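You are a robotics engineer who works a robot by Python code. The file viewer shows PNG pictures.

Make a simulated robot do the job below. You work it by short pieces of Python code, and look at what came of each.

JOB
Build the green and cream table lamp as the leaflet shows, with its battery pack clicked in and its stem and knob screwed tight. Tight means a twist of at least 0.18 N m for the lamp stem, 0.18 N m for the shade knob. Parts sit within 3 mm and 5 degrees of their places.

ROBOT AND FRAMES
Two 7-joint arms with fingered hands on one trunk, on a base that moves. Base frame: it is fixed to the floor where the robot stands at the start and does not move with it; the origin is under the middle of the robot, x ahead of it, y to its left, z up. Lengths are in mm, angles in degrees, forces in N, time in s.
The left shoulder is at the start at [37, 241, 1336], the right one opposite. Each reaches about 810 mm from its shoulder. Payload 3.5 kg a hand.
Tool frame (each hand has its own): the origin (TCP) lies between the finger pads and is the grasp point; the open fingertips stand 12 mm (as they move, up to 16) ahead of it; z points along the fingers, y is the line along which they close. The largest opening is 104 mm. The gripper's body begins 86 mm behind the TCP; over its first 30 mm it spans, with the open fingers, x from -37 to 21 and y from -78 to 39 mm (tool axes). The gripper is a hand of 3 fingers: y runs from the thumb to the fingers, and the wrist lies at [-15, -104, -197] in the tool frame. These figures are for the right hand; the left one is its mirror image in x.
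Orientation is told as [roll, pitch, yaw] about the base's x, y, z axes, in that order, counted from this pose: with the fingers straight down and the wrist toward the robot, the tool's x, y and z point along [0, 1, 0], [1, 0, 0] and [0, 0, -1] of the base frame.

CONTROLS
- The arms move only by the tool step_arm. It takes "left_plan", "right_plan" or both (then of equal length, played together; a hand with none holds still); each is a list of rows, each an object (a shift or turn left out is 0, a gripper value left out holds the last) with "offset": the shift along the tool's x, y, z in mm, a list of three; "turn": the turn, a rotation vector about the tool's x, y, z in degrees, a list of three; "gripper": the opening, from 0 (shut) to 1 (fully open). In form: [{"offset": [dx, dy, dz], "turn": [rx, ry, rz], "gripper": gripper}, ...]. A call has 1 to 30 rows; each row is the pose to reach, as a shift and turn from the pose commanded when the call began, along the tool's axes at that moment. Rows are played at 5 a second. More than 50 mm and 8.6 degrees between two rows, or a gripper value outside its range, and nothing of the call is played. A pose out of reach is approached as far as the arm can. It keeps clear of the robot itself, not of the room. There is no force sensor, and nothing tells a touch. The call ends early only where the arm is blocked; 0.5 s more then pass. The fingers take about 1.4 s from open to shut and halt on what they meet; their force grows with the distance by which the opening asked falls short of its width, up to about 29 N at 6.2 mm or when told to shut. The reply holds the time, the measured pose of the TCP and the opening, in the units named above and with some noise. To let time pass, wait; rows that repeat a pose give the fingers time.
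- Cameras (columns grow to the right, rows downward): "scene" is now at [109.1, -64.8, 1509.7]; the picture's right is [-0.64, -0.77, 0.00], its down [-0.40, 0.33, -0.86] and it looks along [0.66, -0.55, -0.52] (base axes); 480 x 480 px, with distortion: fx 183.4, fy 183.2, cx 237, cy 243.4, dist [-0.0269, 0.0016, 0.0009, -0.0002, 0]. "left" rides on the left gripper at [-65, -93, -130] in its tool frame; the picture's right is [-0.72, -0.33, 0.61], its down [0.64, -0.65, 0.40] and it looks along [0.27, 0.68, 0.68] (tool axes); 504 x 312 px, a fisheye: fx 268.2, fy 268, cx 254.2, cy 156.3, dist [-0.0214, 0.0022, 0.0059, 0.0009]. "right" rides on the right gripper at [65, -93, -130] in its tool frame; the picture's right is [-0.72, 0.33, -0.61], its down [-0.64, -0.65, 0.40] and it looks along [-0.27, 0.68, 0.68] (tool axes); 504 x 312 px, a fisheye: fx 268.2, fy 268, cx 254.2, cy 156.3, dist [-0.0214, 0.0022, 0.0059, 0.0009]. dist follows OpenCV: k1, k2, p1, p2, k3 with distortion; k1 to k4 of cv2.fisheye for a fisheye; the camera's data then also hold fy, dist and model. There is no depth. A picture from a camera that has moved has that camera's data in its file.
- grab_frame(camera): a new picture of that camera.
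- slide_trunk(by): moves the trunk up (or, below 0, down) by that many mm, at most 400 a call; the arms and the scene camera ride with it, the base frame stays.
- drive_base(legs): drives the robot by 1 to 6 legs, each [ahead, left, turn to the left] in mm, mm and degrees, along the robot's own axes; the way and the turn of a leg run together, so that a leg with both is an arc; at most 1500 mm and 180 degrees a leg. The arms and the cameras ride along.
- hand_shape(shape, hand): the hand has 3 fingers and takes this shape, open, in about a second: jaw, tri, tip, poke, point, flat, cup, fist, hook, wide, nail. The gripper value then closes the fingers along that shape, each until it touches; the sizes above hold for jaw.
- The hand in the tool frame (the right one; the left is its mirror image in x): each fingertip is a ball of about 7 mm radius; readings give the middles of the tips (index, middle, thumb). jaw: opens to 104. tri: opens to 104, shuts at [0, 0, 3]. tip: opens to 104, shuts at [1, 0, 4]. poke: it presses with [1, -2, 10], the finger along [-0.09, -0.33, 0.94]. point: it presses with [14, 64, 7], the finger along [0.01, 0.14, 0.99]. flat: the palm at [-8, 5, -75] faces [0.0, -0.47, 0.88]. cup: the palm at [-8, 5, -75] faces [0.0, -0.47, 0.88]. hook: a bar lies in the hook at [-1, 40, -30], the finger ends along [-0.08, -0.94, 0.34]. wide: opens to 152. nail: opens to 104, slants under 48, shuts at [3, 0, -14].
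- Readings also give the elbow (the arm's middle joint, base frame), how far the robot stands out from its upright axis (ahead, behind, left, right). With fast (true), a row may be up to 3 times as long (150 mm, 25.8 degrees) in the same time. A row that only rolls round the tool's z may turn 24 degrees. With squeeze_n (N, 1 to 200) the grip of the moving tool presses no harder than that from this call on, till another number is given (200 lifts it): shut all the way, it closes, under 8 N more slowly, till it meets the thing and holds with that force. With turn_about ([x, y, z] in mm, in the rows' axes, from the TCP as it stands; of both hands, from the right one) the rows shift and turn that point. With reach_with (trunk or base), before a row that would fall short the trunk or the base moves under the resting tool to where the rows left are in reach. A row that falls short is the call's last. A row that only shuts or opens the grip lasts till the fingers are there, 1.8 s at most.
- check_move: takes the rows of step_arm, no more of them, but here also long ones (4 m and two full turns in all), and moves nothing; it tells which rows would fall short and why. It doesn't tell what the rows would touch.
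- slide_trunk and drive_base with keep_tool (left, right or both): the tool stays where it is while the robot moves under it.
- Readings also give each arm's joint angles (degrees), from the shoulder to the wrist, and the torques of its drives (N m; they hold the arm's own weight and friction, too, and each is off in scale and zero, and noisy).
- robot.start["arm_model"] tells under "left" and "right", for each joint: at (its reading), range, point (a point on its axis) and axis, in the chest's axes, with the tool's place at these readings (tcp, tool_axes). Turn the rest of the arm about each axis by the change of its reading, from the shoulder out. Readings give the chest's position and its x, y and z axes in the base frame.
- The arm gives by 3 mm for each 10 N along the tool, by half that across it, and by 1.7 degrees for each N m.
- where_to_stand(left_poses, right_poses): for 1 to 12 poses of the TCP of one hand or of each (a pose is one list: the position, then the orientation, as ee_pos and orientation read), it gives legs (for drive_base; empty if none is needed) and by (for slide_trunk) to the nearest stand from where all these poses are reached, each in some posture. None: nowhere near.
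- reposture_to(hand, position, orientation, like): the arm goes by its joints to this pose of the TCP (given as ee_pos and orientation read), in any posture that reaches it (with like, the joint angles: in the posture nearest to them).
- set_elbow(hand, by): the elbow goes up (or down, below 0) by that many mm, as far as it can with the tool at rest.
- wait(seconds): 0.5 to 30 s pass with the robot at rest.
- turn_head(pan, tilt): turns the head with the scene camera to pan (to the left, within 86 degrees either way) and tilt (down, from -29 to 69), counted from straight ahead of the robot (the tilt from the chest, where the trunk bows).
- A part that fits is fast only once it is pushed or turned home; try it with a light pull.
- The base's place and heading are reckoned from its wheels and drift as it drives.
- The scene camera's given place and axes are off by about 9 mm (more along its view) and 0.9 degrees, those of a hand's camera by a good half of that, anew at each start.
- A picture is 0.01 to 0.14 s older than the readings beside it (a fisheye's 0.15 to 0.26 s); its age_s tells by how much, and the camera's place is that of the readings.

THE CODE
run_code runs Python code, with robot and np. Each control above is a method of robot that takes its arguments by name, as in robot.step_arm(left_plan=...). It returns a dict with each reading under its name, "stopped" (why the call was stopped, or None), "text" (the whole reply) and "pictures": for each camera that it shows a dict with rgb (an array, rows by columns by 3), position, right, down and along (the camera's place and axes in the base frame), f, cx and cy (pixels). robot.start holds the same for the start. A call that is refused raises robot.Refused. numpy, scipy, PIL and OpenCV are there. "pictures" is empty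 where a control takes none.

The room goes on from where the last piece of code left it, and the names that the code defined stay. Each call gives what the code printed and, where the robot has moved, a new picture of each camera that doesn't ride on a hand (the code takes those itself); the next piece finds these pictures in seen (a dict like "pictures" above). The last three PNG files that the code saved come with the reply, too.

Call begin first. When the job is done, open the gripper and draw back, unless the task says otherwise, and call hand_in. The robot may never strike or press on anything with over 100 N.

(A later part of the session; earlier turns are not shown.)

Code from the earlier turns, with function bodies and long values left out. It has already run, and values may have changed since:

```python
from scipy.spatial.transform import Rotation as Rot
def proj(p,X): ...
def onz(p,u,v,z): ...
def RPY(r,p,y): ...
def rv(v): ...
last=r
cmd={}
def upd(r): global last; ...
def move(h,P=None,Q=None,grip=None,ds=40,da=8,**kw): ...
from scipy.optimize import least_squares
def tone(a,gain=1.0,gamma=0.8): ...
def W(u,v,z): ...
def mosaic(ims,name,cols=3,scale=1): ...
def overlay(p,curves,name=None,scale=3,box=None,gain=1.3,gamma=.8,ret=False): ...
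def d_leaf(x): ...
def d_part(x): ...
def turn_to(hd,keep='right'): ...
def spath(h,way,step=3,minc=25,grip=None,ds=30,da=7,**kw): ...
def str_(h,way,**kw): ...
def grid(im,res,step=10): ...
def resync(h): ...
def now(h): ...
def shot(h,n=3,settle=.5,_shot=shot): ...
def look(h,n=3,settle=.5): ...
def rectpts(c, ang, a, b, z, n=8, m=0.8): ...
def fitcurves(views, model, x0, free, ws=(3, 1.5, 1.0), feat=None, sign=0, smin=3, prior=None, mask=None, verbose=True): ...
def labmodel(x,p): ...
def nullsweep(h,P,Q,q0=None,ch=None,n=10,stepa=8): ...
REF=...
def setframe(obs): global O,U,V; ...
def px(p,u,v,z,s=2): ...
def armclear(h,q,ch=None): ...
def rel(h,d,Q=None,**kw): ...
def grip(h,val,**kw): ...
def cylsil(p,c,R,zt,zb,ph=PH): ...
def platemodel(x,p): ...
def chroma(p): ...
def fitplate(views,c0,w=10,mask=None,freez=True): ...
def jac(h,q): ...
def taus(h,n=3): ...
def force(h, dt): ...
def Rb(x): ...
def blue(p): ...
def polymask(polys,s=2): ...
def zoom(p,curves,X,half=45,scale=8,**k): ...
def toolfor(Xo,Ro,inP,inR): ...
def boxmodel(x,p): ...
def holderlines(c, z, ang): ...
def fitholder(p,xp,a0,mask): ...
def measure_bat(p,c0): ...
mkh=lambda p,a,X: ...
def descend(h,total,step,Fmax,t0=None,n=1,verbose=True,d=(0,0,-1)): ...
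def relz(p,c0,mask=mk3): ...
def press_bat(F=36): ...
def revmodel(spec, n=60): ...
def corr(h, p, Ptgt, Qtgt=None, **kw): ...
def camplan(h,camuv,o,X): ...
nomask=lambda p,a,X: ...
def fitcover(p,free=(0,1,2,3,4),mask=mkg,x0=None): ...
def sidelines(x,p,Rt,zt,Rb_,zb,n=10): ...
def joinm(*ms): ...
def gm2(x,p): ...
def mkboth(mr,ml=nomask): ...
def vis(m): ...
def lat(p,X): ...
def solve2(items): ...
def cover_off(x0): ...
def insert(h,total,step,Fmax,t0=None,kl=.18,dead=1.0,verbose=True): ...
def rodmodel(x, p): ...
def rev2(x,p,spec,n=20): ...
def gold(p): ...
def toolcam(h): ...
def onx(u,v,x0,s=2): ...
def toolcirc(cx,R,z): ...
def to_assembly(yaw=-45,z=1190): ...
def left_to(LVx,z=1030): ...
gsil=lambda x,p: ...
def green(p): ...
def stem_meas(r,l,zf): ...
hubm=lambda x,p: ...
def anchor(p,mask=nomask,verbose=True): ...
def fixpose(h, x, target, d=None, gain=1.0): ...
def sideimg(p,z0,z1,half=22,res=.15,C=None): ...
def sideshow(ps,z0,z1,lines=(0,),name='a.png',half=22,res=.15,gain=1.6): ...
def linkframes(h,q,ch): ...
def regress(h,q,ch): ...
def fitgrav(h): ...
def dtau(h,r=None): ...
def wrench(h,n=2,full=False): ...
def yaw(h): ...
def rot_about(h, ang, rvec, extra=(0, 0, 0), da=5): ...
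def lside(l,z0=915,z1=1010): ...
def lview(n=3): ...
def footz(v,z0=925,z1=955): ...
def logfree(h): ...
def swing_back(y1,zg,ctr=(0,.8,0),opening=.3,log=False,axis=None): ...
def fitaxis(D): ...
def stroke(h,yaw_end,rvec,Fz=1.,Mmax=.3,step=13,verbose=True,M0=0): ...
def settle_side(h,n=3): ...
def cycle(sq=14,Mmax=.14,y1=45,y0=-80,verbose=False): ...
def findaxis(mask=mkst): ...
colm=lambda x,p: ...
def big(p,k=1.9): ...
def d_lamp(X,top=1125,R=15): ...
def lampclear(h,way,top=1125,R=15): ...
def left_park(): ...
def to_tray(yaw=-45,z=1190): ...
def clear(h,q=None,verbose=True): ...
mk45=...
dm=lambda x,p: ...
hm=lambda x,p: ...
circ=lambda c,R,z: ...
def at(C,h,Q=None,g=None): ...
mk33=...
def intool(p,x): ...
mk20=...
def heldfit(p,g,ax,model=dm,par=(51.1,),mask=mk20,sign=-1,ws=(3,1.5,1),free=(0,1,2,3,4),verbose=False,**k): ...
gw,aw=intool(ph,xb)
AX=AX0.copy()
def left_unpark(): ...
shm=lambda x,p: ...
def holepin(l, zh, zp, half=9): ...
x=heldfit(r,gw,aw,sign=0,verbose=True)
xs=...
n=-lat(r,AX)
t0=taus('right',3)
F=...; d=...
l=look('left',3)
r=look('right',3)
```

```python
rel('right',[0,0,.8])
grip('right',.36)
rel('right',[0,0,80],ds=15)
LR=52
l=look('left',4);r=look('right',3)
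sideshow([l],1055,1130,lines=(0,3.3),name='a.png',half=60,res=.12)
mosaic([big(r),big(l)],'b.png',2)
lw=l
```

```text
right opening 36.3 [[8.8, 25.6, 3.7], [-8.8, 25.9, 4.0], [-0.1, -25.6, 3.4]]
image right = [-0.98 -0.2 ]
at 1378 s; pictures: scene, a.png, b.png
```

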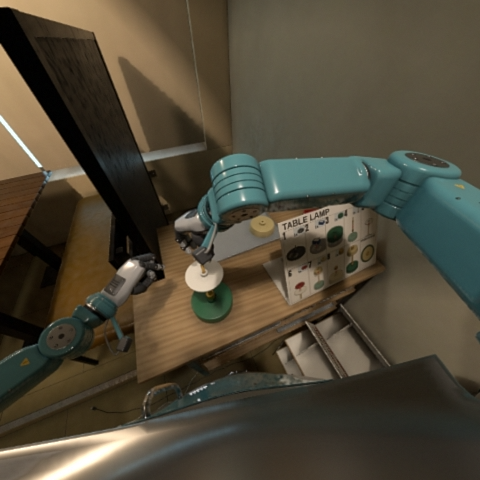

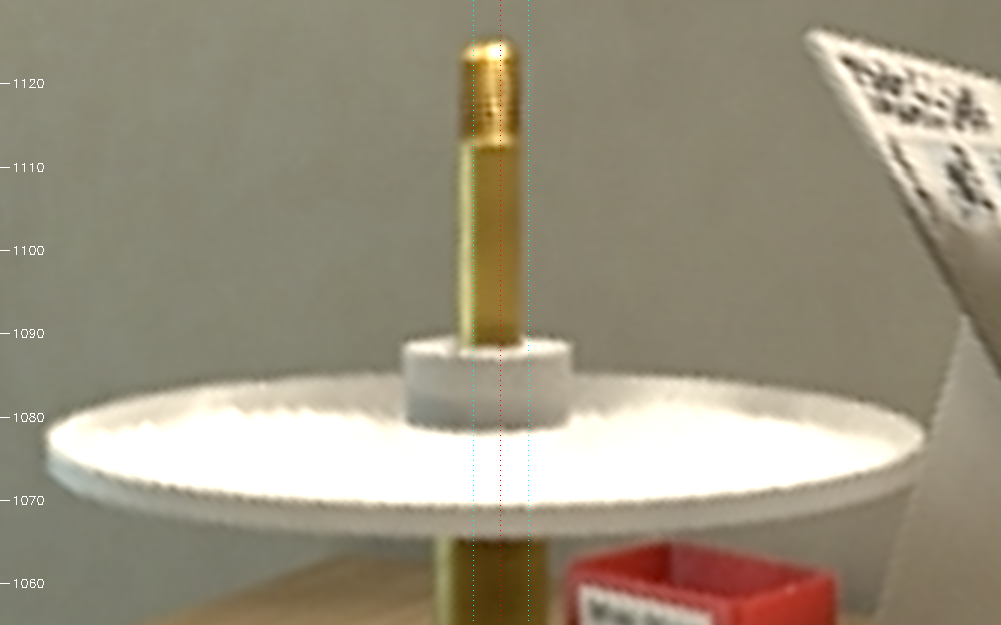

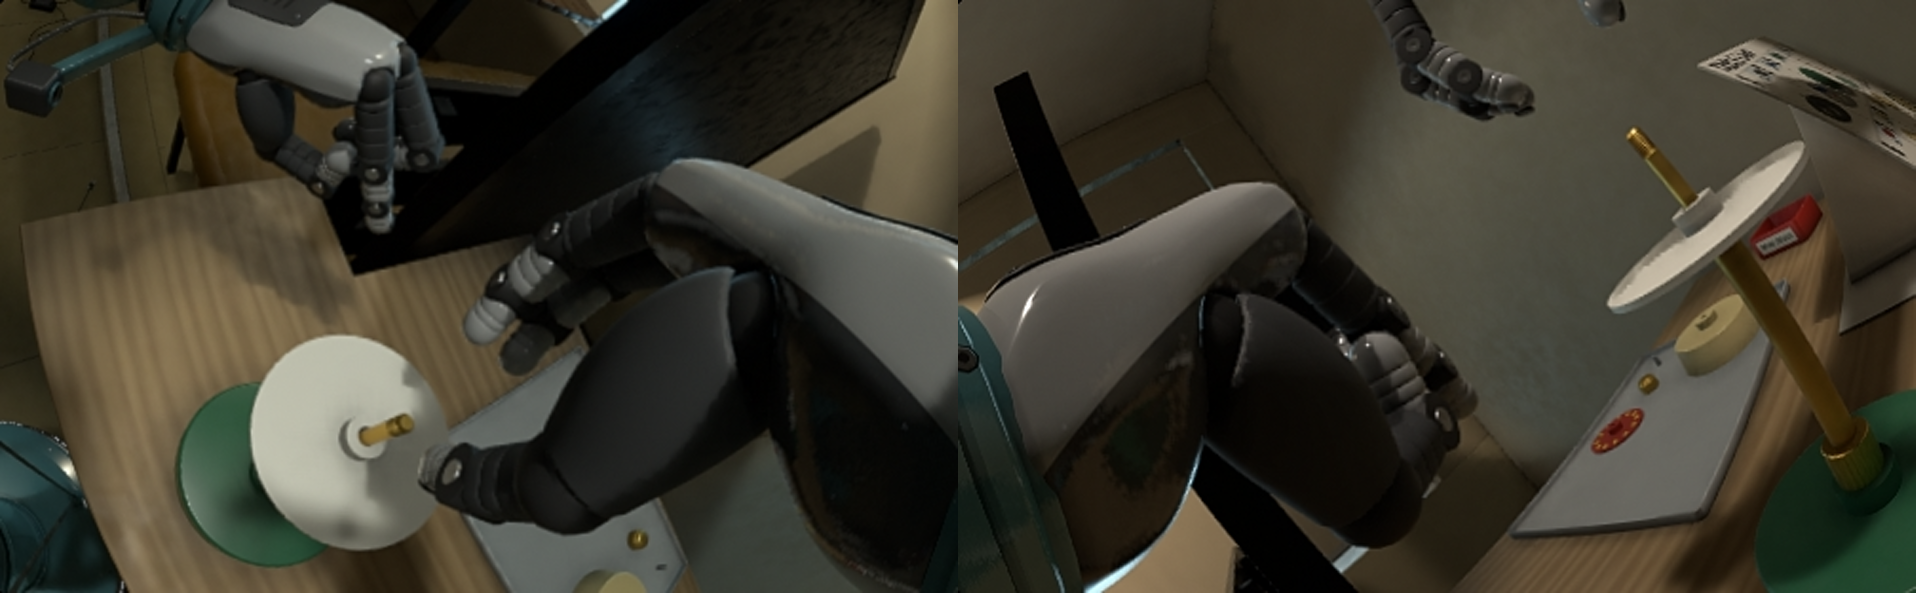

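```python
AX=np.array([547.3,-582.0]);AX0=AX.copy();Pw_end=cmd['right']
left_park()
rel('right',[0,0,20])
to_tray()
r=look('right',3);mosaic([big(r,2)],'a.png',1)
print({k:proj(r,W(*REF[k])[None]).round()*2 for k in ('red','cream')})
```

```text
left clear leaf arm/hand 502 393  partition arm/hand 171 48 lamp arm 296 tcp [ 177.38  -68.9  1220.02] elbow [  37.97  242.32 1331.06] shoulder [-148.8     6.98 1369.73]
right clear leaf arm/hand 175 107  partition arm/hand 229 188 lamp arm 216 tcp [ 310.75 -438.91 1191.92] elbow [   8.53 -590.36 1362.47] shoulder [-265.39 -461.33 1373.15]
base at [-241.15 -221.37] 6.3
right clear leaf arm/hand 166 119  partition arm/hand 217 175 lamp arm 214 tcp [ 315.42 -425.42 1192.67] elbow [  97.89 -642.06 1363.28] shoulder [-120.88 -432.58 1370.13]
left clear leaf arm/hand 673 614  partition arm/hand 368 260 lamp arm 445 tcp [  13.66  141.94 1221.72] elbow [-281.33  315.9  1336.34] shoulder [-296.45   15.23 1370.13]
right clear leaf arm/hand 164 131  partition arm/hand 270 240 lamp arm 253 tcp [ 377.49 -498.71 1190.26] elbow [  82.94 -656.6  1362.41] shoulder [-120.9  -432.59 1370.13]
base at [-235.06 -222.42] 38.9
right clear leaf arm/hand 182 138  partition arm/hand 263 232 lamp arm 210 tcp [ 383.02 -489.54 1190.73] elbow [  64.12 -625.56 1393.05] shoulder [ -24.1  -336.81 1368.03]
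left clear leaf arm/hand 704 737  partition arm/hand 576 532 lamp arm 536 tcp [-219.82  219.15 1221.73] elbow [-561.47  208.36 1335.83] shoulder [-412.9   -53.66 1367.99]
{'red': array([[280., 340.]]), 'cream': array([[420., 498.]])}
at 1408 s; pictures: scene, a.png
```

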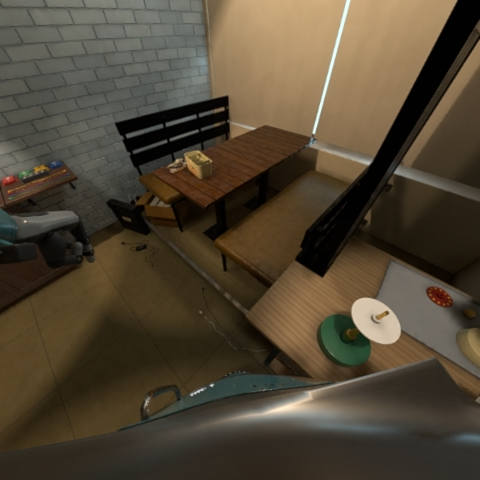

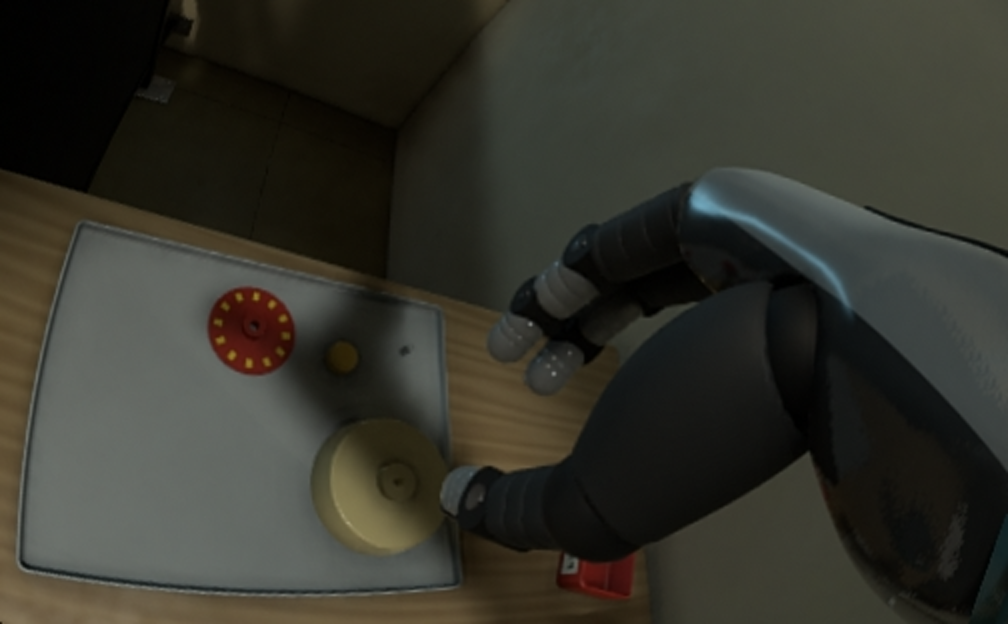

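```python
REF['robot']=(-236.1,-222.4,0)
setframe({'red':px(r,254.5,326,893.5),'cream':px(r,398.5,481,927.2),'robot':np.r_[last['robot x, y, heading'][:2],0]})
AX=W(143.2,-272.2,0)[:2]
str_('right',[((460,-530,1070),(0,0,-45))],ds=22,da=5)
ra=look('right',4)
str_('right',[((520,-488,985),(0,0,-45))],ds=18,da=5)
rb=look('right',4)
Cr=W(*REF['red'])
redf=lambda p:np.repeat((p['rgb'][...,0]-p['rgb'][...,1])[...,None]*2,3,2)
xr,_=fitcurves([ra,rb],dm,np.r_[Cr[:2],887,0,0,39],[0,1,2,5],ws=(5,3,1.5,1),sign=0,mask=mk45,smin=2)
xrh,_=fitcurves([ra,rb],hm,np.r_[xr[:2],896,0,0,4.3],[0,1,2,5],ws=(2,1.5,1),sign=0,mask=mk45,smin=1)
ims=[zoom(p,[circ(xr,xr[5],xr[2]),circ(xrh,xrh[5],xrh[2]),circ(xr,10,xrh[2]),circ(xr,10,xr[2])],xr[:3],half=50,scale=9,gain=2.2) for p in (ra,rb)]
mosaic(ims,'a.png',2)
```

```text
frame [ 474.72 -270.99] -13.23 res [[-0.9, 0.6], [0.2, -0.5], [0.8, -0.2]] robot [-235.34 -222.56]
right clear leaf arm/hand 124 189  partition arm/hand 296 269 lamp arm 209 tcp [ 459.56 -529.76 1070.2 ] elbow [ 127.63 -601.49 1367.49] shoulder [ -29.6  -342.54 1364.24]
right clear leaf arm/hand 121 234  partition arm/hand 257 230 lamp arm 193 tcp [ 519.3  -489.97  984.28] elbow [ 211.87 -525.48 1348.44] shoulder [ -29.02 -342.4  1364.06]
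fit [869.36, -861.77, 885.13, 0.0, 0.0, 40.36] sd [0.07, 0.15, 0.36, 0.07] n 135 med 0.2 inl 0.89
fit [869.21, -861.73, 895.18, 0.0, 0.0, 4.32] sd [0.12, 0.19, 0.47, 0.07] n 78 med 0.18 inl 0.92
at 1415 s; pictures: scene, a.png
```

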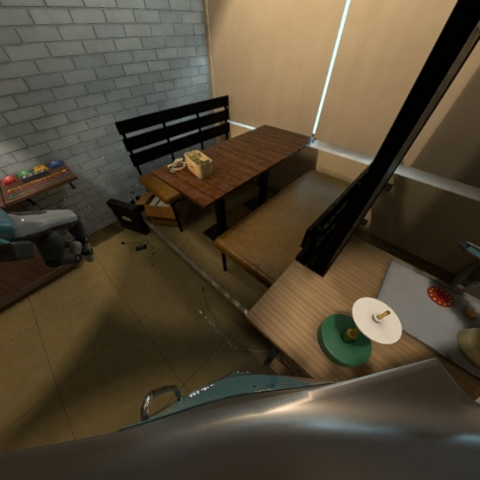

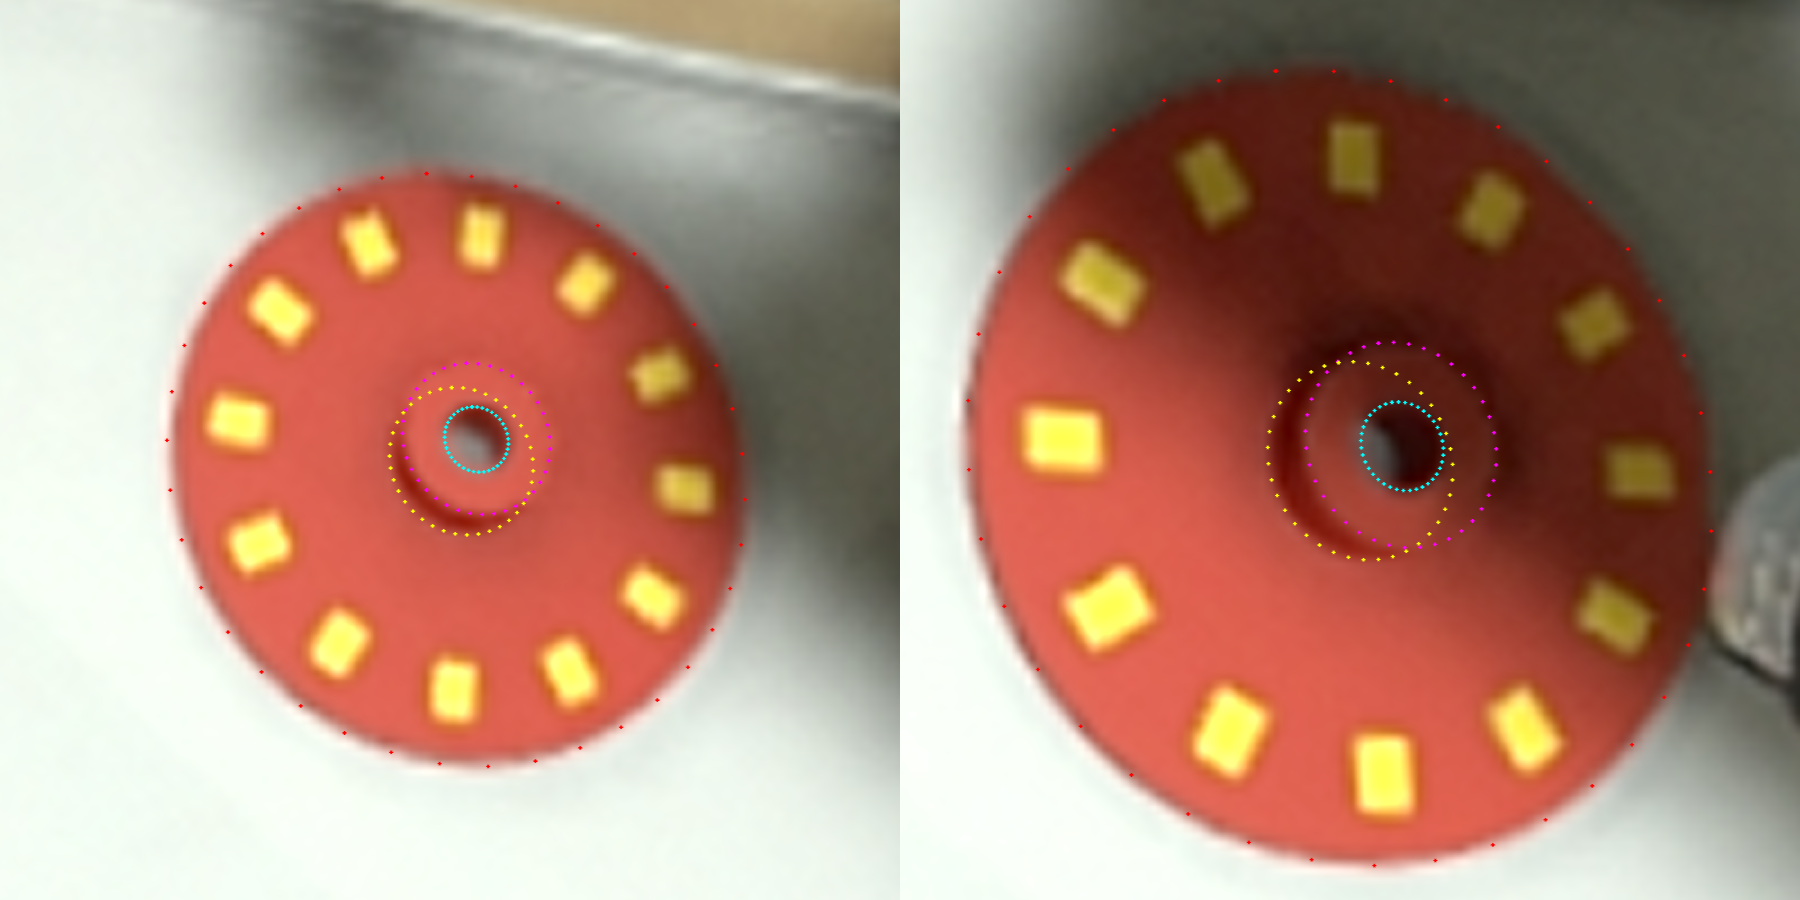

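```python
Cr=np.r_[869.3,-861.75,886.0]
Qp=RPY(0,0,-45)@rv([-1,0,0])
grip('right',.33)
spath('right',[(at(Cr,950),Qp),(at(Cr,915),Qp)],ds=15,da=5)
re_=look('right',4)
x,_=fitcurves([re_],dm,np.r_[Cr,0,0,40.1],[0,1,2],ws=(5,3,1.5,1),sign=0,mask=mk33,smin=1.5)
x2,_=fitcurves([re_],dm,np.r_[Cr,0,0,40.1],[0,1],ws=(5,3,1.5,1),sign=0,mask=mk33,smin=1.5)
print('pose err',(re_['pose'][0]-at(Cr,915)).round(2))
overlay(re_,[circ(x2,40.1,x2[2]),circ(x2,10,895)],'a.png',scale=5,box=(130,110,330,300),gain=2.2)
```

```text
right opening 34.8 [[9.3, 23.4, 3.6], [-8.8, 24.4, 3.6], [0.0, -23.9, 2.5]]
right clear leaf arm/hand 109 223  partition arm/hand 250 224 lamp arm 170 tcp [ 519.05 -485.53  918.68] elbow [ 238.33 -479.13 1323.7 ] shoulder [ -28.94 -342.28 1364.06]
fit [868.35, -860.42, 888.02, 0.0, 0.0, 40.1] sd [0.11, 0.15, 0.24] n 49 med 0.34 inl 0.67
fit [868.57, -861.17, 886.0, 0.0, 0.0, 40.1] sd [0.07, 0.07] n 44 med 0.3 inl 0.73
pose err [-1.2  -0.91  0.6 ]
at 1418 s; pictures: scene, a.png
```

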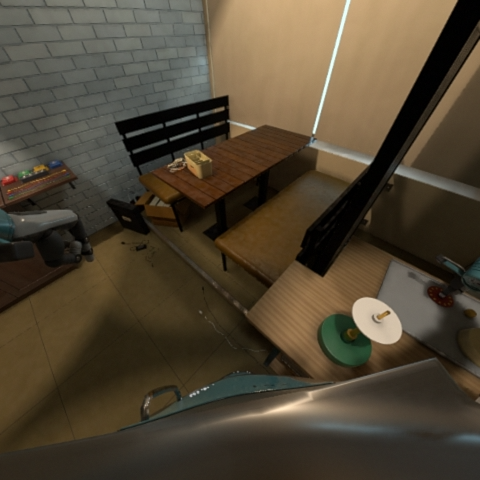

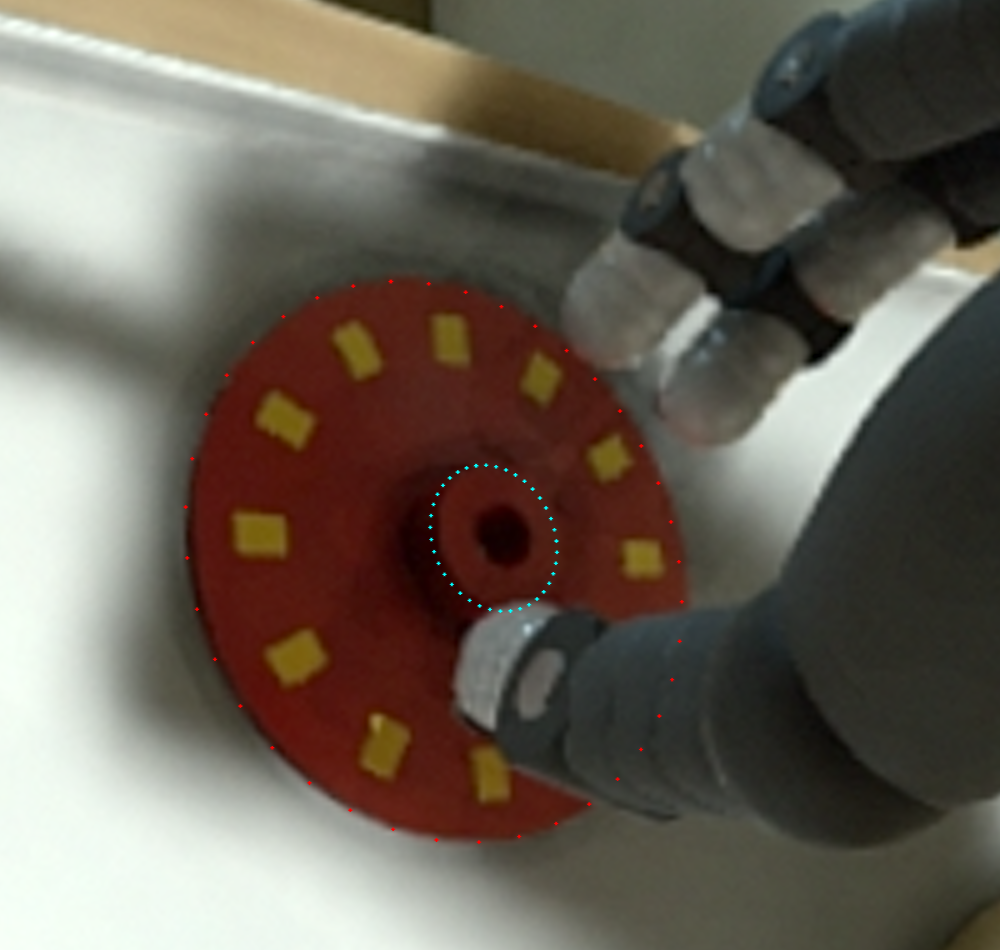

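```python
Cr=np.r_[868.9,-861.3,886.8]
move('right',at(Cr,902),Qp,ds=8)
p=look('right',2);corr('right',p,at(Cr,902),Qp)
grip('right',.28)
t0=taus('right',3)
rel('right',[0,0,-3])
d,F=descend('right',9,1,2.0,t0)
grip('right',0,squeeze_n=4)
grip('right',0,squeeze_n=7)
print(force('right',taus('right',2)-t0))
pg=look('right',4)
xa,_=fitcurves([pg],dm,np.r_[Cr,0,0,40.1],[0,1,2],ws=(3,1.5,1),sign=0,mask=mk20,smin=1.5);print(intool(pg,xa))
rel('right',[0,0,4],ds=2);rel('right',[0,0,10],ds=4)
ph=look('right',4);print(ph['tips'],last['right_opening'])
xb,_=fitcurves([ph],dm,np.r_[xa[:2],xa[2]+ph['pose'][0][2]-pg['pose'][0][2],0,0,40.1],[0,1,2],ws=(4,3,1.5,1),sign=0,mask=mk20,smin=1.5);print(intool(ph,xb))
mosaic([overlay(p,[dm(x,p)[0]],scale=5,box=(150,110,330,290),gain=2,ret=True) for p,x in((pg,xa),(ph,xb))],'a.png',2)
```

```text
right opening 29.1 [[8.5, 20.5, 4.5], [-9.5, 21.2, 2.2], [-0.2, -20.6, 2.2]]
moved 1.0 cmdz 902.1 pos [ 870.23 -862.48  901.91] F [ 0.56 -0.12 -0.87] t7 0.00
moved 2.0 cmdz 901.1 pos [ 869.41 -863.06  900.71] F [ 0.13 -0.05 -0.32] t7 0.01
moved 3.0 cmdz 900.1 pos [ 869.94 -862.89  899.72] F [ 0.07  0.09 -0.24] t7 0.00
moved 4.0 cmdz 899.1 pos [ 869.84 -862.3   899.37] F [ 0.88 -0.23  0.17] t7 -0.03
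moved 5.0 cmdz 898.1 pos [ 870.23 -863.08  899.99] F [-0.11  0.53  4.49] t7 -0.05
right opening 14.0 [[9.7, 13.8, 4.2], [-8.6, 12.4, 3.9], [0.6, -15.6, 2.9]]
right opening 13.0 [[9.0, 13.2, 3.4], [-9.3, 11.1, 4.3], [0.2, -14.3, 2.2]]
[ 0.41 -0.35  2.5 ]
fit [869.31, -862.09, 886.09, 0.0, 0.0, 40.1] sd [0.08, 0.17, 0.37] n 37 med 0.16 inl 0.76
(array([ 0.6 , -1.08, 13.57]), array([ 0.01,  0.02, -1.  ]))
[[  9.1  11.4   4.2]
 [ -9.3  11.1   4.3]
 [  0.2 -14.3   2.2]] 13.4
fit [869.64, -861.74, 899.11, 0.0, 0.0, 40.1] sd [0.07, 0.19, 0.41] n 40 med 0.18 inl 0.8
(array([ 0.96, -1.26, 13.47]), array([ 0.  ,  0.02, -1.  ]))
at 1433 s; pictures: scene, a.png
```

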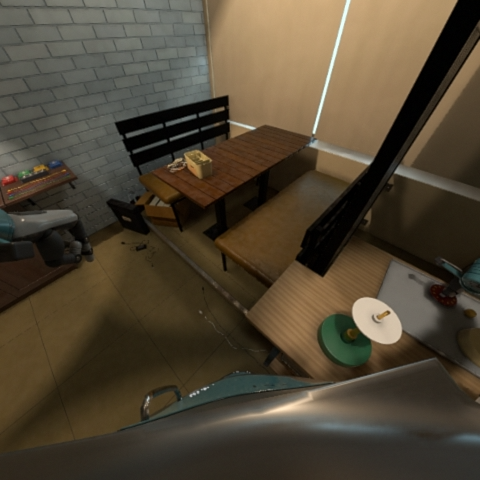

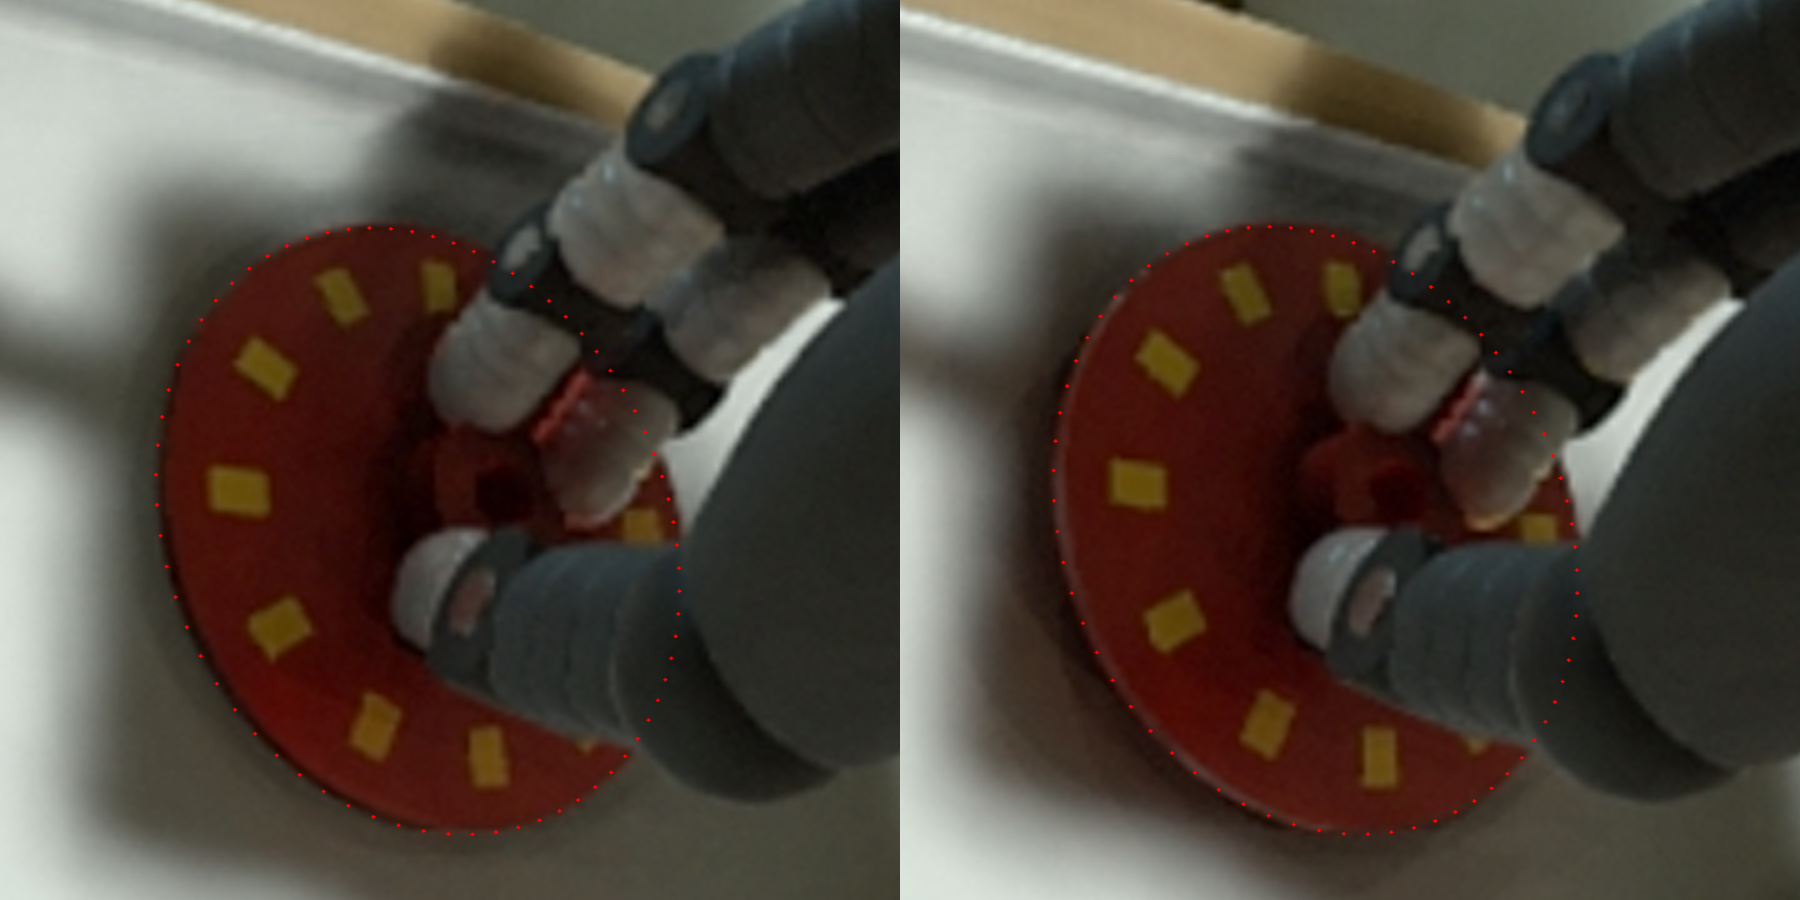

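```python
gr,ar=intool(ph,xb)
sm=lambda x,p:rev2(x,p,[(x[5],0,x[5],-3)],72)   # outline of a 3 mm thick disc, origin on its top
upd(robot.wait(seconds=6))
p=look('right',3);x=heldfit(p,gr,ar,par=(40.1,),sign=0,free=(0,1,2));print(intool(p,x))
assert abs(intool(p,x)[0][2]-gr[2])<.8
rel('right',[0,0,50],ds=12)
str_('right',[((470,-490,1100),(0,0,-45))],ds=18,da=5)
to_assembly(-45,1190)
AX=AX0.copy()
p=look('right',3);x=heldfit(p,gr,ar,par=(40.1,),sign=0,free=(0,1,2));print(intool(p,x))
spath('right',[(np.r_[AX,1175],RPY(0,0,15))],ds=18,da=5,minc=10)
p=look('right',4)
mosaic([big(p,2)],'a.png',1)
xd,_=fitcurves([p],sm,np.r_[AX,1078.7,0,0,51.1],[0,1],ws=(8,5,3,1.5,1),sign=-1,mask=lambda p,a,X:a[:,0]<175,smin=3)
```

```text
(array([ 1.7 , -2.15, 11.32]), array([ 0.  ,  0.02, -1.  ]))
Traceback (most recent call last):
  File "code153", line 6, in <module>
    assert abs(intool(p,x)[0][2]-gr[2])<.8
           ^^^^^^^^^^^^^^^^^^^^^^^^^^^^^^^
AssertionError
at 1439 s; pictures: scene
```

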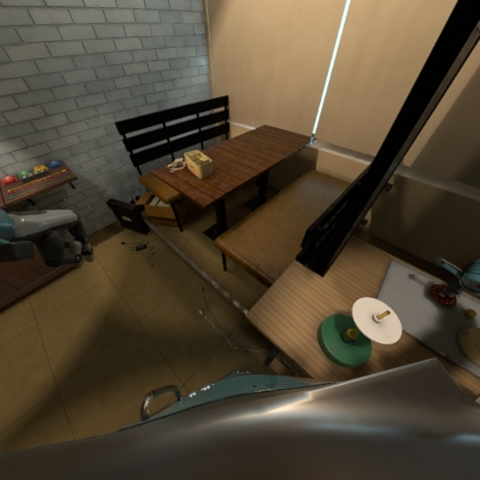

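```python
from scipy import ndimage as ndi
def leds(p,box=(150,110,330,300)):
    im=p['rgb'].astype(float);R_,G_,B_=im[...,0],im[...,1],im[...,2]
    y=(G_-B_)/(R_+5);m=(y>.42)&(R_>25)&(R_>G_*.95);m[:box[1]]=0;m[box[3]:]=0;m[:,:box[0]]=0;m[:,box[2]:]=0
    lab,n=ndi.label(m);out=[]
    for k in range(1,n+1):
        if 25<(lab==k).sum()<200:
            mm=ndi.binary_dilation(lab==k,iterations=1);w=np.clip(y-.15,0,.4)*mm;out.append(ndi.center_of_mass(w)[::-1])
    return np.array(out)
print(leds(ph).round(1).tolist());print(leds(p).round(1).tolist())
```

```text
[[237.8, 167.2], [218.5, 168.4], [202.9, 182.2], [196.9, 206.4], [204.2, 234.0], [223.0, 254.6], [245.4, 261.3]]
[[219.1, 167.4], [238.7, 167.1], [203.3, 180.3], [196.4, 203.9], [202.7, 231.7], [220.1, 253.2], [242.4, 260.9]]
at 1439 s; pictures: none, as the robot has not moved
```

```python
RL=np.mean([np.linalg.norm(onz(re_,*c,887.6)[:2]-x2[:2]) for c in leds(re_)]);print('LED ring',RL)
def ledpose(p,g0=(0.5,-.5,12.3),tilt=True):
    P,Q=p['pose'];c=leds(p);C=P+Q@np.array(g0)
    X=np.array([onz(p,*k,C[2]) for k in c]);ok=abs(np.linalg.norm(X[:,:2]-C[:2],axis=1)-RL)<5;c=c[ok];X=X[ok]
    a=np.degrees(np.arctan2(X[:,1]-C[1],X[:,0]-C[0]));a0=np.degrees(np.angle(np.exp(1j*np.radians(a*12)).mean()))/12;k=np.round((a-a0)/30)
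    def f(y):
        Rr=Rot.from_euler('xy',y[3:5],degrees=True).as_matrix();an=np.radians(y[5]+30*k)
        return np.r_[(proj(p,np.c_[RL*np.cos(an),RL*np.sin(an),0*an]@Rr.T+y[:3])-c).ravel(),y[3:5]*(.02 if tilt else 10)]
    s=least_squares(f,np.r_[C,0,0,a0],loss='cauchy',f_scale=.3);return s.x,np.median(abs(s.fun)),len(c)
for q in (pg,ph,p):
    x,e,n_=ledpose(q);print(intool(q,x),x[3:].round(1),e.round(2),n_)
for i in range(3):
    upd(robot.wait(seconds=6));p=look('right',3);x,e,n_=ledpose(p);print(intool(p,x),x[3:].round(1),e.round(2),n_,p['tips'].round(1).tolist())
overlay(p,[],'a.png',scale=5,box=(150,110,330,290),gain=2.5)
```

```text
LED ring 30.942872373607845
(array([ 0.75, -1.1 , 11.07]), array([-0.  ,  0.02, -1.  ])) [  0.2  -0.3 -12.6] 0.06 7
(array([ 0.89, -1.3 , 11.09]), array([-0.01,  0.02, -1.  ])) [  0.3  -0.4 -13.5] 0.05 7
(array([ 1.32, -1.16, 11.8 ]), array([-0.03,  0.02, -1.  ])) [ 1.3 -1.5 14.5] 0.06 7
(array([ 1.03, -0.89, 11.16]), array([-0.04,  0.03, -1.  ])) [ 2.4 -1.4 12.9] 0.06 7 [[10.0, 11.9, 2.4], [-9.1, 11.6, 4.4], [-0.5, -14.2, 1.5]]
(array([ 0.25, -1.26, 11.63]), array([-0.01,  0.02, -1.  ])) [ 0.7 -0.5 12.9] 0.04 7 [[9.1, 12.4, 5.1], [-9.1, 11.6, 4.4], [0.6, -14.7, 2.5]]
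(array([ 0.36, -1.48, 11.78]), array([-0.05, -0.01, -1.  ])) [  1.1  -3.1 -12.3] 0.07 7 [[8.2, 11.6, 3.1], [-8.4, 11.0, 3.5], [-1.4, -15.4, 2.9]]
at 1459 s; pictures: scene, a.png
```

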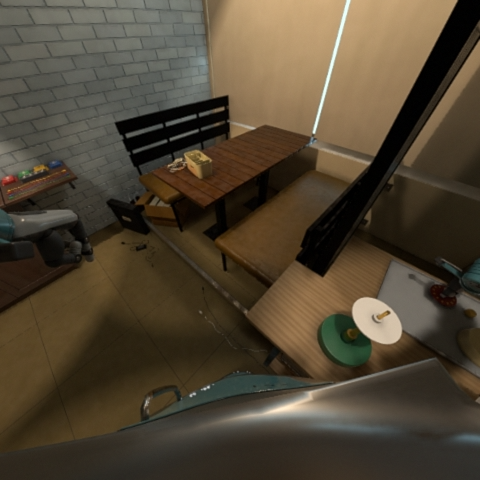

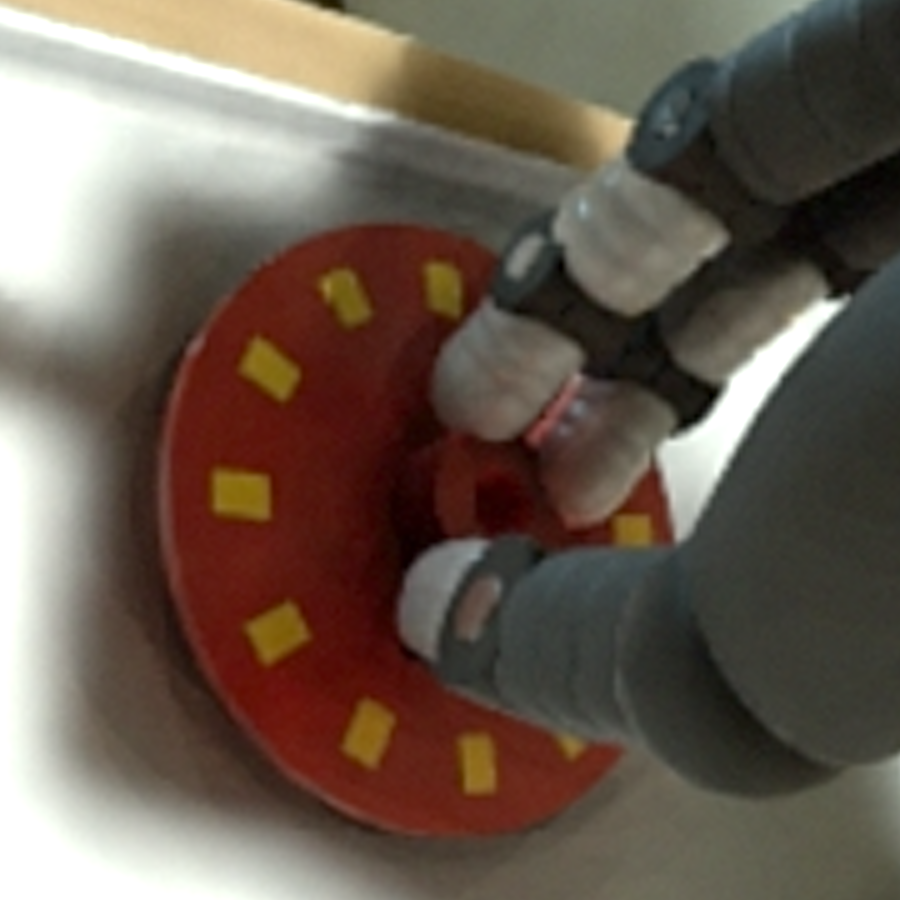

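```python
for i in range(4):
    rel('right',[-15,10,10],ds=20);rel('right',[15,-10,-10],ds=20)
    upd(robot.wait(seconds=4));p=look('right',3);x,e,n_=ledpose(p);print(intool(p,x),x[3:].round(1),e.round(2),n_,p['tips'].round(1).tolist())
```

```text
(array([ 0.74, -0.94, 11.86]), array([-0.01,  0.  , -1.  ])) [-0.4 -1.2 10. ] 0.04 7 [[9.3, 13.5, 3.9], [-8.7, 11.0, 4.5], [2.4, -15.2, 2.9]]
(array([ 0.27, -0.72, 12.24]), array([-0.01, -0.01, -1.  ])) [-0.5 -2.  12.4] 0.05 7 [[8.4, 11.9, 3.7], [-8.7, 11.0, 4.5], [-0.2, -15.1, 3.0]]
(array([ 0.28, -0.81, 12.34]), array([-0.03, -0.01, -1.  ])) [-0.1 -2.7 12.4] 0.07 7 [[8.4, 11.9, 3.7], [-8.7, 11.0, 4.5], [-0.2, -15.1, 3.0]]
(array([ 0.67, -0.92, 12.22]), array([-0.06, -0.03, -1.  ])) [ 0.4 -4.6 11.6] 0.08 7 [[7.6, 12.3, 3.5], [-8.2, 10.8, 3.5], [0.6, -15.0, 2.9]]
at 1483 s; pictures: scene
```

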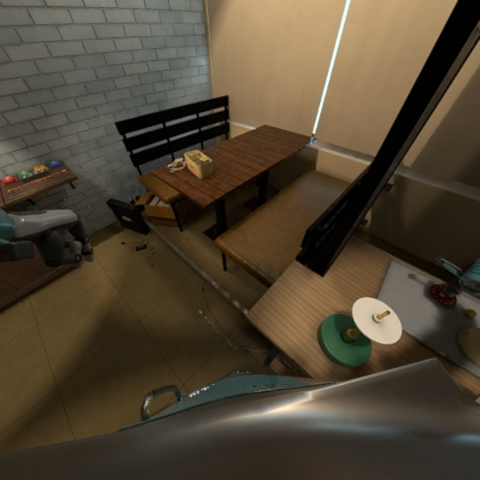

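```python
t0=taus('right',2)
rel('right',[0,0,-8],ds=4)
d,F=descend('right',8,1,1.5,t0)
grip('right',.3)
rel('right',[0,0,15],ds=8)
Qp=RPY(0,0,-45)@rv([-2.8,0,0])
p=look('right',4);x,e,n_=ledpose(p,g0=(0,0,26),tilt=False);print(x.round(2),e,n_)
overlay(p,[circ(x,40,x[2]),circ(x,10,x[2]+8.5)],'a.png',scale=5,box=(130,110,330,300),gain=2.2)
```

```text
moved 1.0 cmdz 903.1 pos [ 869.28 -862.29  903.05] F [ 1.98 -0.61 -3.3 ] t7 -0.01
moved 2.0 cmdz 902.1 pos [ 869.65 -862.81  902.48] F [ 1.   -0.11 -1.68] t7 -0.01
moved 3.0 cmdz 901.1 pos [ 869.69 -862.23  900.93] F [ 1.06 -0.07 -1.62] t7 0.00
moved 4.0 cmdz 900.1 pos [ 869.73 -863.45  900.15] F [ 0.85  0.09 -1.33] t7 0.00
moved 5.0 cmdz 899.1 pos [ 869.84 -863.6   899.28] F [ 1.65 -0.43 -0.4 ] t7 -0.04
moved 6.0 cmdz 898.1 pos [ 870.28 -864.65  899.15] F [ 2.42 -0.6   1.86] t7 -0.06
right opening 34.1 [[9.3, 23.1, 3.7], [-8.0, 23.8, 4.0], [0.1, -28.1, 2.9]]
[ 864.58 -857.82  887.74    0.      0.    -18.29] 0.04089247657289263 3
at 1494 s; pictures: scene, a.png
```

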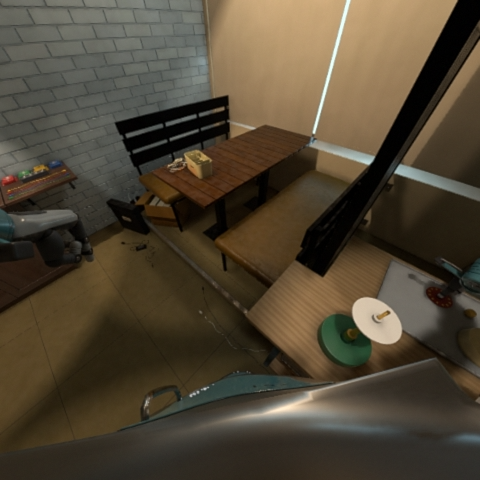

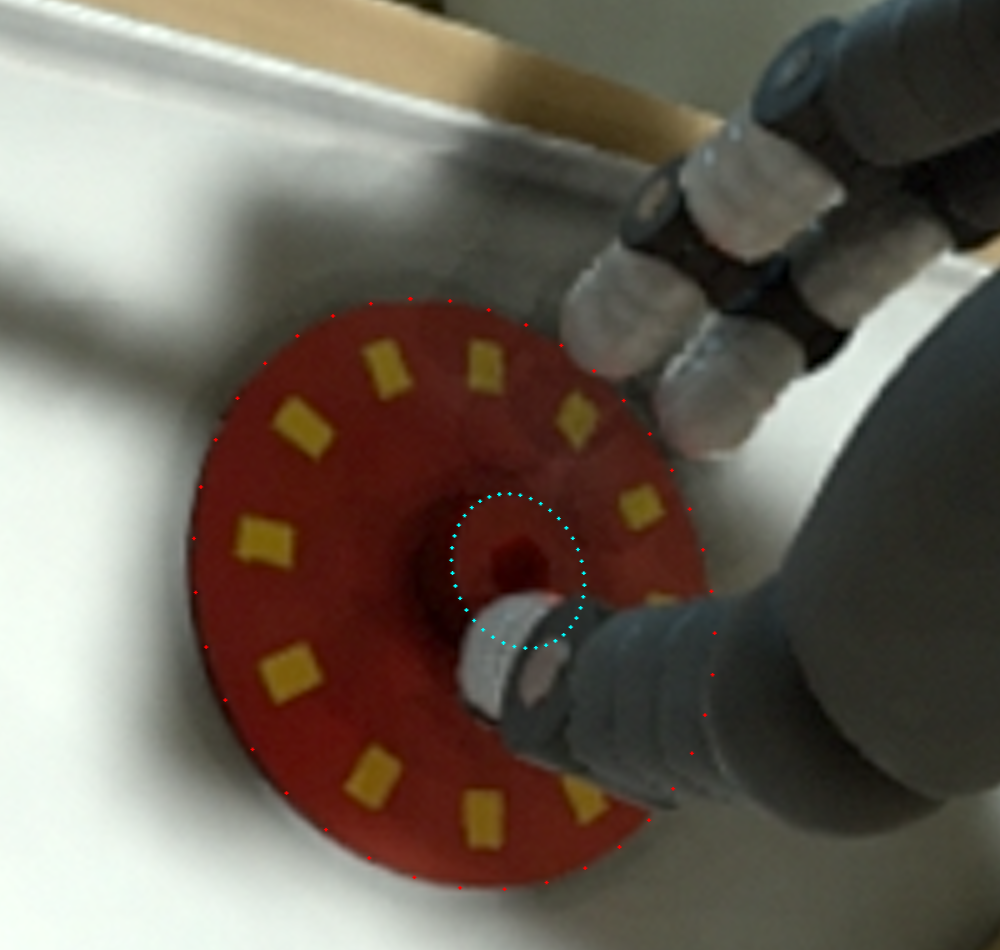

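```python
x,e,n_=ledpose(p,g0=tuple(intool(p,x)[0]),tilt=False);print(x.round(2),e,n_)
Cr=np.r_[x[:2],886.8];gp=np.array([0.2,-.9,3.6])
move('right',at(Cr,903),Qp,ds=6)
p=look('right',3);corr('right',p,at(Cr,903),Qp)
t0=taus('right',3)
rel('right',[0,0,-4])
d,F=descend('right',9,1,2.0,t0)
grip('right',0,squeeze_n=4)
print(force('right',taus('right',2)-t0))
grip('right',0,squeeze_n=8)
print(force('right',taus('right',2)-t0))
pg=look('right',4);x,e,n_=ledpose(pg);print(intool(pg,x),x[3:].round(1))
rel('right',[0,0,4],ds=2);rel('right',[0,0,8],ds=4)
for i in range(4):
    p=look('right',3);x,e,n_=ledpose(p);print(intool(p,x),x[3:].round(1),e.round(2),n_,p['tips'].round(1).tolist());upd(robot.wait(seconds=3))
```

```text
[ 864.61 -857.75  887.88    0.      0.     11.84] 0.06183042750740242 10
moved 1.0 cmdz 901.6 pos [ 866.13 -858.05  902.09] F [-0.03  0.05 -0.07] t7 -0.00
moved 2.0 cmdz 900.6 pos [ 865.92 -857.23  900.3 ] F [0.49 0.04 0.63] t7 -0.03
moved 3.0 cmdz 899.6 pos [ 864.3  -857.14  900.02] F [ 1.47 -0.44 -0.31] t7 -0.02
moved 4.0 cmdz 898.6 pos [ 864.89 -857.45  900.02] F [0.33 0.2  4.13] t7 -0.08
right opening 11.1 [[8.9, 14.9, 3.8], [-9.2, 15.1, 4.3], [-0.2, -12.1, 3.5]]
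[-1.11  0.82  5.88]
right opening 13.4 [[9.6, 13.8, 3.8], [-8.6, 14.1, 4.0], [0.1, -13.4, 1.9]]
[ 0.67 -0.01  2.83]
(array([-0.41,  1.09, 11.59]), array([ 0.01,  0.05, -1.  ])) [-0.3  0.4 10.9]
(array([-0.12,  0.74, 11.64]), array([-0.01,  0.05, -1.  ])) [ 0.3 -0.5  9.9] 0.07 6 [[8.3, 13.9, 4.0], [-8.6, 14.1, 4.0], [0.4, -12.9, 2.7]]
(array([-0.05,  1.28, 12.23]), array([-0.01,  0.05, -1.  ])) [ 0.  -0.2 10.2] 0.03 6 [[8.8, 13.7, 3.6], [-8.6, 14.1, 4.0], [0.3, -11.8, 1.9]]
(array([ 0.07,  1.12, 12.02]), array([-0.01,  0.05, -1.  ])) [ 0.3 -0.2 10.3] 0.04 6 [[8.8, 13.7, 3.6], [-8.6, 14.1, 4.0], [0.3, -11.8, 1.9]]
(array([-0.09,  1.28, 12.19]), array([-0.01,  0.05, -1.  ])) [ 0.  -0.2 10.2] 0.03 6 [[8.8, 13.7, 3.6], [-8.6, 14.1, 4.0], [0.3, -11.8, 1.9]]
at 1521 s; pictures: scene
```

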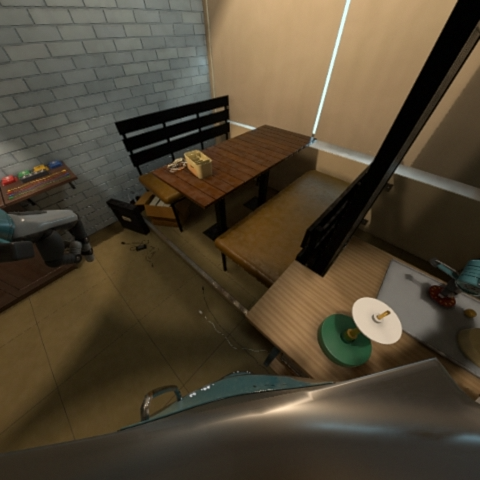

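```python
def chkheld():
    p=look('right',3);x,e,n_=ledpose(p);g,a=intool(p,x);print(g,a,x[3:].round(1),n_,p['tips'].round(1).tolist());return p,x,g,a
for i in range(2):
    rel('right',[-15,10,10],ds=20);rel('right',[15,-10,-10],ds=20);p,x,g,a=chkheld()
assert g[2]<12.6 and abs(x[3:5]).max()<2.5
rel('right',[0,0,50],ds=12)
spath('right',[(W(470,-490,1100),Qp)],ds=18,da=5)
p,x,g,a=chkheld()
assert g[2]<12.8
to_assembly(-45,1190)
AX=AX0.copy()
p,x,g,a=chkheld()
Qa=RPY(0,0,15)@rv([-2.8,0,0])
spath('right',[(np.r_[AX,1165],Qa)],ds=18,da=5,minc=10)
p,x,g,a=chkheld()
mosaic([big(p,2)],'a.png',1)
xd,_=fitcurves([p],sm,np.r_[AX,1078.7,0,0,51.1],[0,1],ws=(8,5,3,1.5,1),sign=-1,mask=lambda p,a,X:a[:,0]<175,smin=3)
```

```text
[ 0.21  1.11 12.78] [-0.03  0.07 -1.  ] [ 1.9 -0.  10.6] 6 [[10.6, 12.3, 4.2], [-8.6, 14.1, 4.0], [-0.6, -12.2, 3.5]]
[ 0.43  0.81 12.42] [-0.03  0.08 -1.  ] [ 2.3  0.2 10.5] 8 [[10.6, 12.3, 4.2], [-8.6, 14.1, 4.0], [-0.6, -12.2, 3.5]]
right clear leaf arm/hand 146 210  partition arm/hand 252 227 lamp arm 212 tcp [ 471.34 -490.89 1099.99] elbow [ 146.54 -590.61 1381.48] shoulder [ -27.99 -343.28 1368.53]
Traceback (most recent call last):
  File "code159", line 9, in <module>
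    p,x,g,a=chkheld()
            ~~~~~~~^^
  File "code159", line 3, in chkheld
    p=look('right',3);x,e,n_=ledpose(p);g,a=intool(p,x);print(g,a,x[3:].round(1),n_,p['tips'].round(1).tolist());return p,x,g,a
                             ~~~~~~~^^^
  File "code155", line 5, in ledpose
    X=np.array([onz(p,*k,C[2]) for k in c]);ok=abs(np.linalg.norm(X[:,:2]-C[:2],axis=1)-RL)<5;c=c[ok];X=X[ok]
                                                                  ~^^^^^^
IndexError: too many indices for array: array is 1-dimensional, but 2 were indexed
at 1532 s; pictures: scene
```

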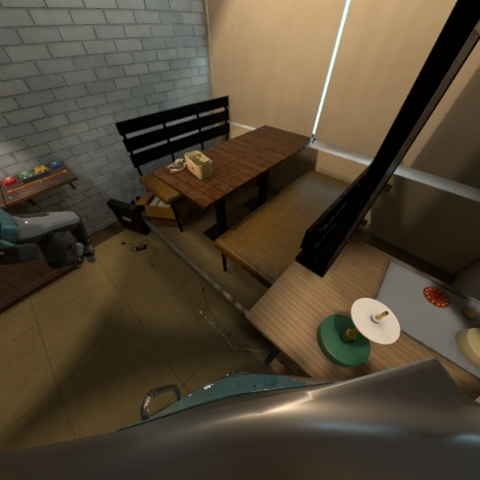

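```python
print(last['right_opening'],last['right_fingertips'])
grip('right',.45)
ra=look('right',4)
str_('right',[((500,-470,1000),(0,0,-45))],ds=18,da=5)
rb=look('right',4)
mosaic([tone(big(ra),1.6,.8),tone(big(rb),1.6,.8)],'a.png',2)
```

```text
0.2 [[7.7, 1.6, 3.2], [-9.1, 3.3, 3.9], [-1.0, -5.1, 3.5]]
right opening 45.4 [[8.3, 30.8, 3.5], [-9.1, 29.3, 4.3], [0.1, -31.2, 3.2]]
right clear leaf arm/hand 125 223  partition arm/hand 239 212 lamp arm 193 tcp [ 501.25 -472.24  998.81] elbow [ 204.92 -537.11 1360.52] shoulder [ -27.55 -342.98 1368.49]
at 1538 s; pictures: scene, a.png
```

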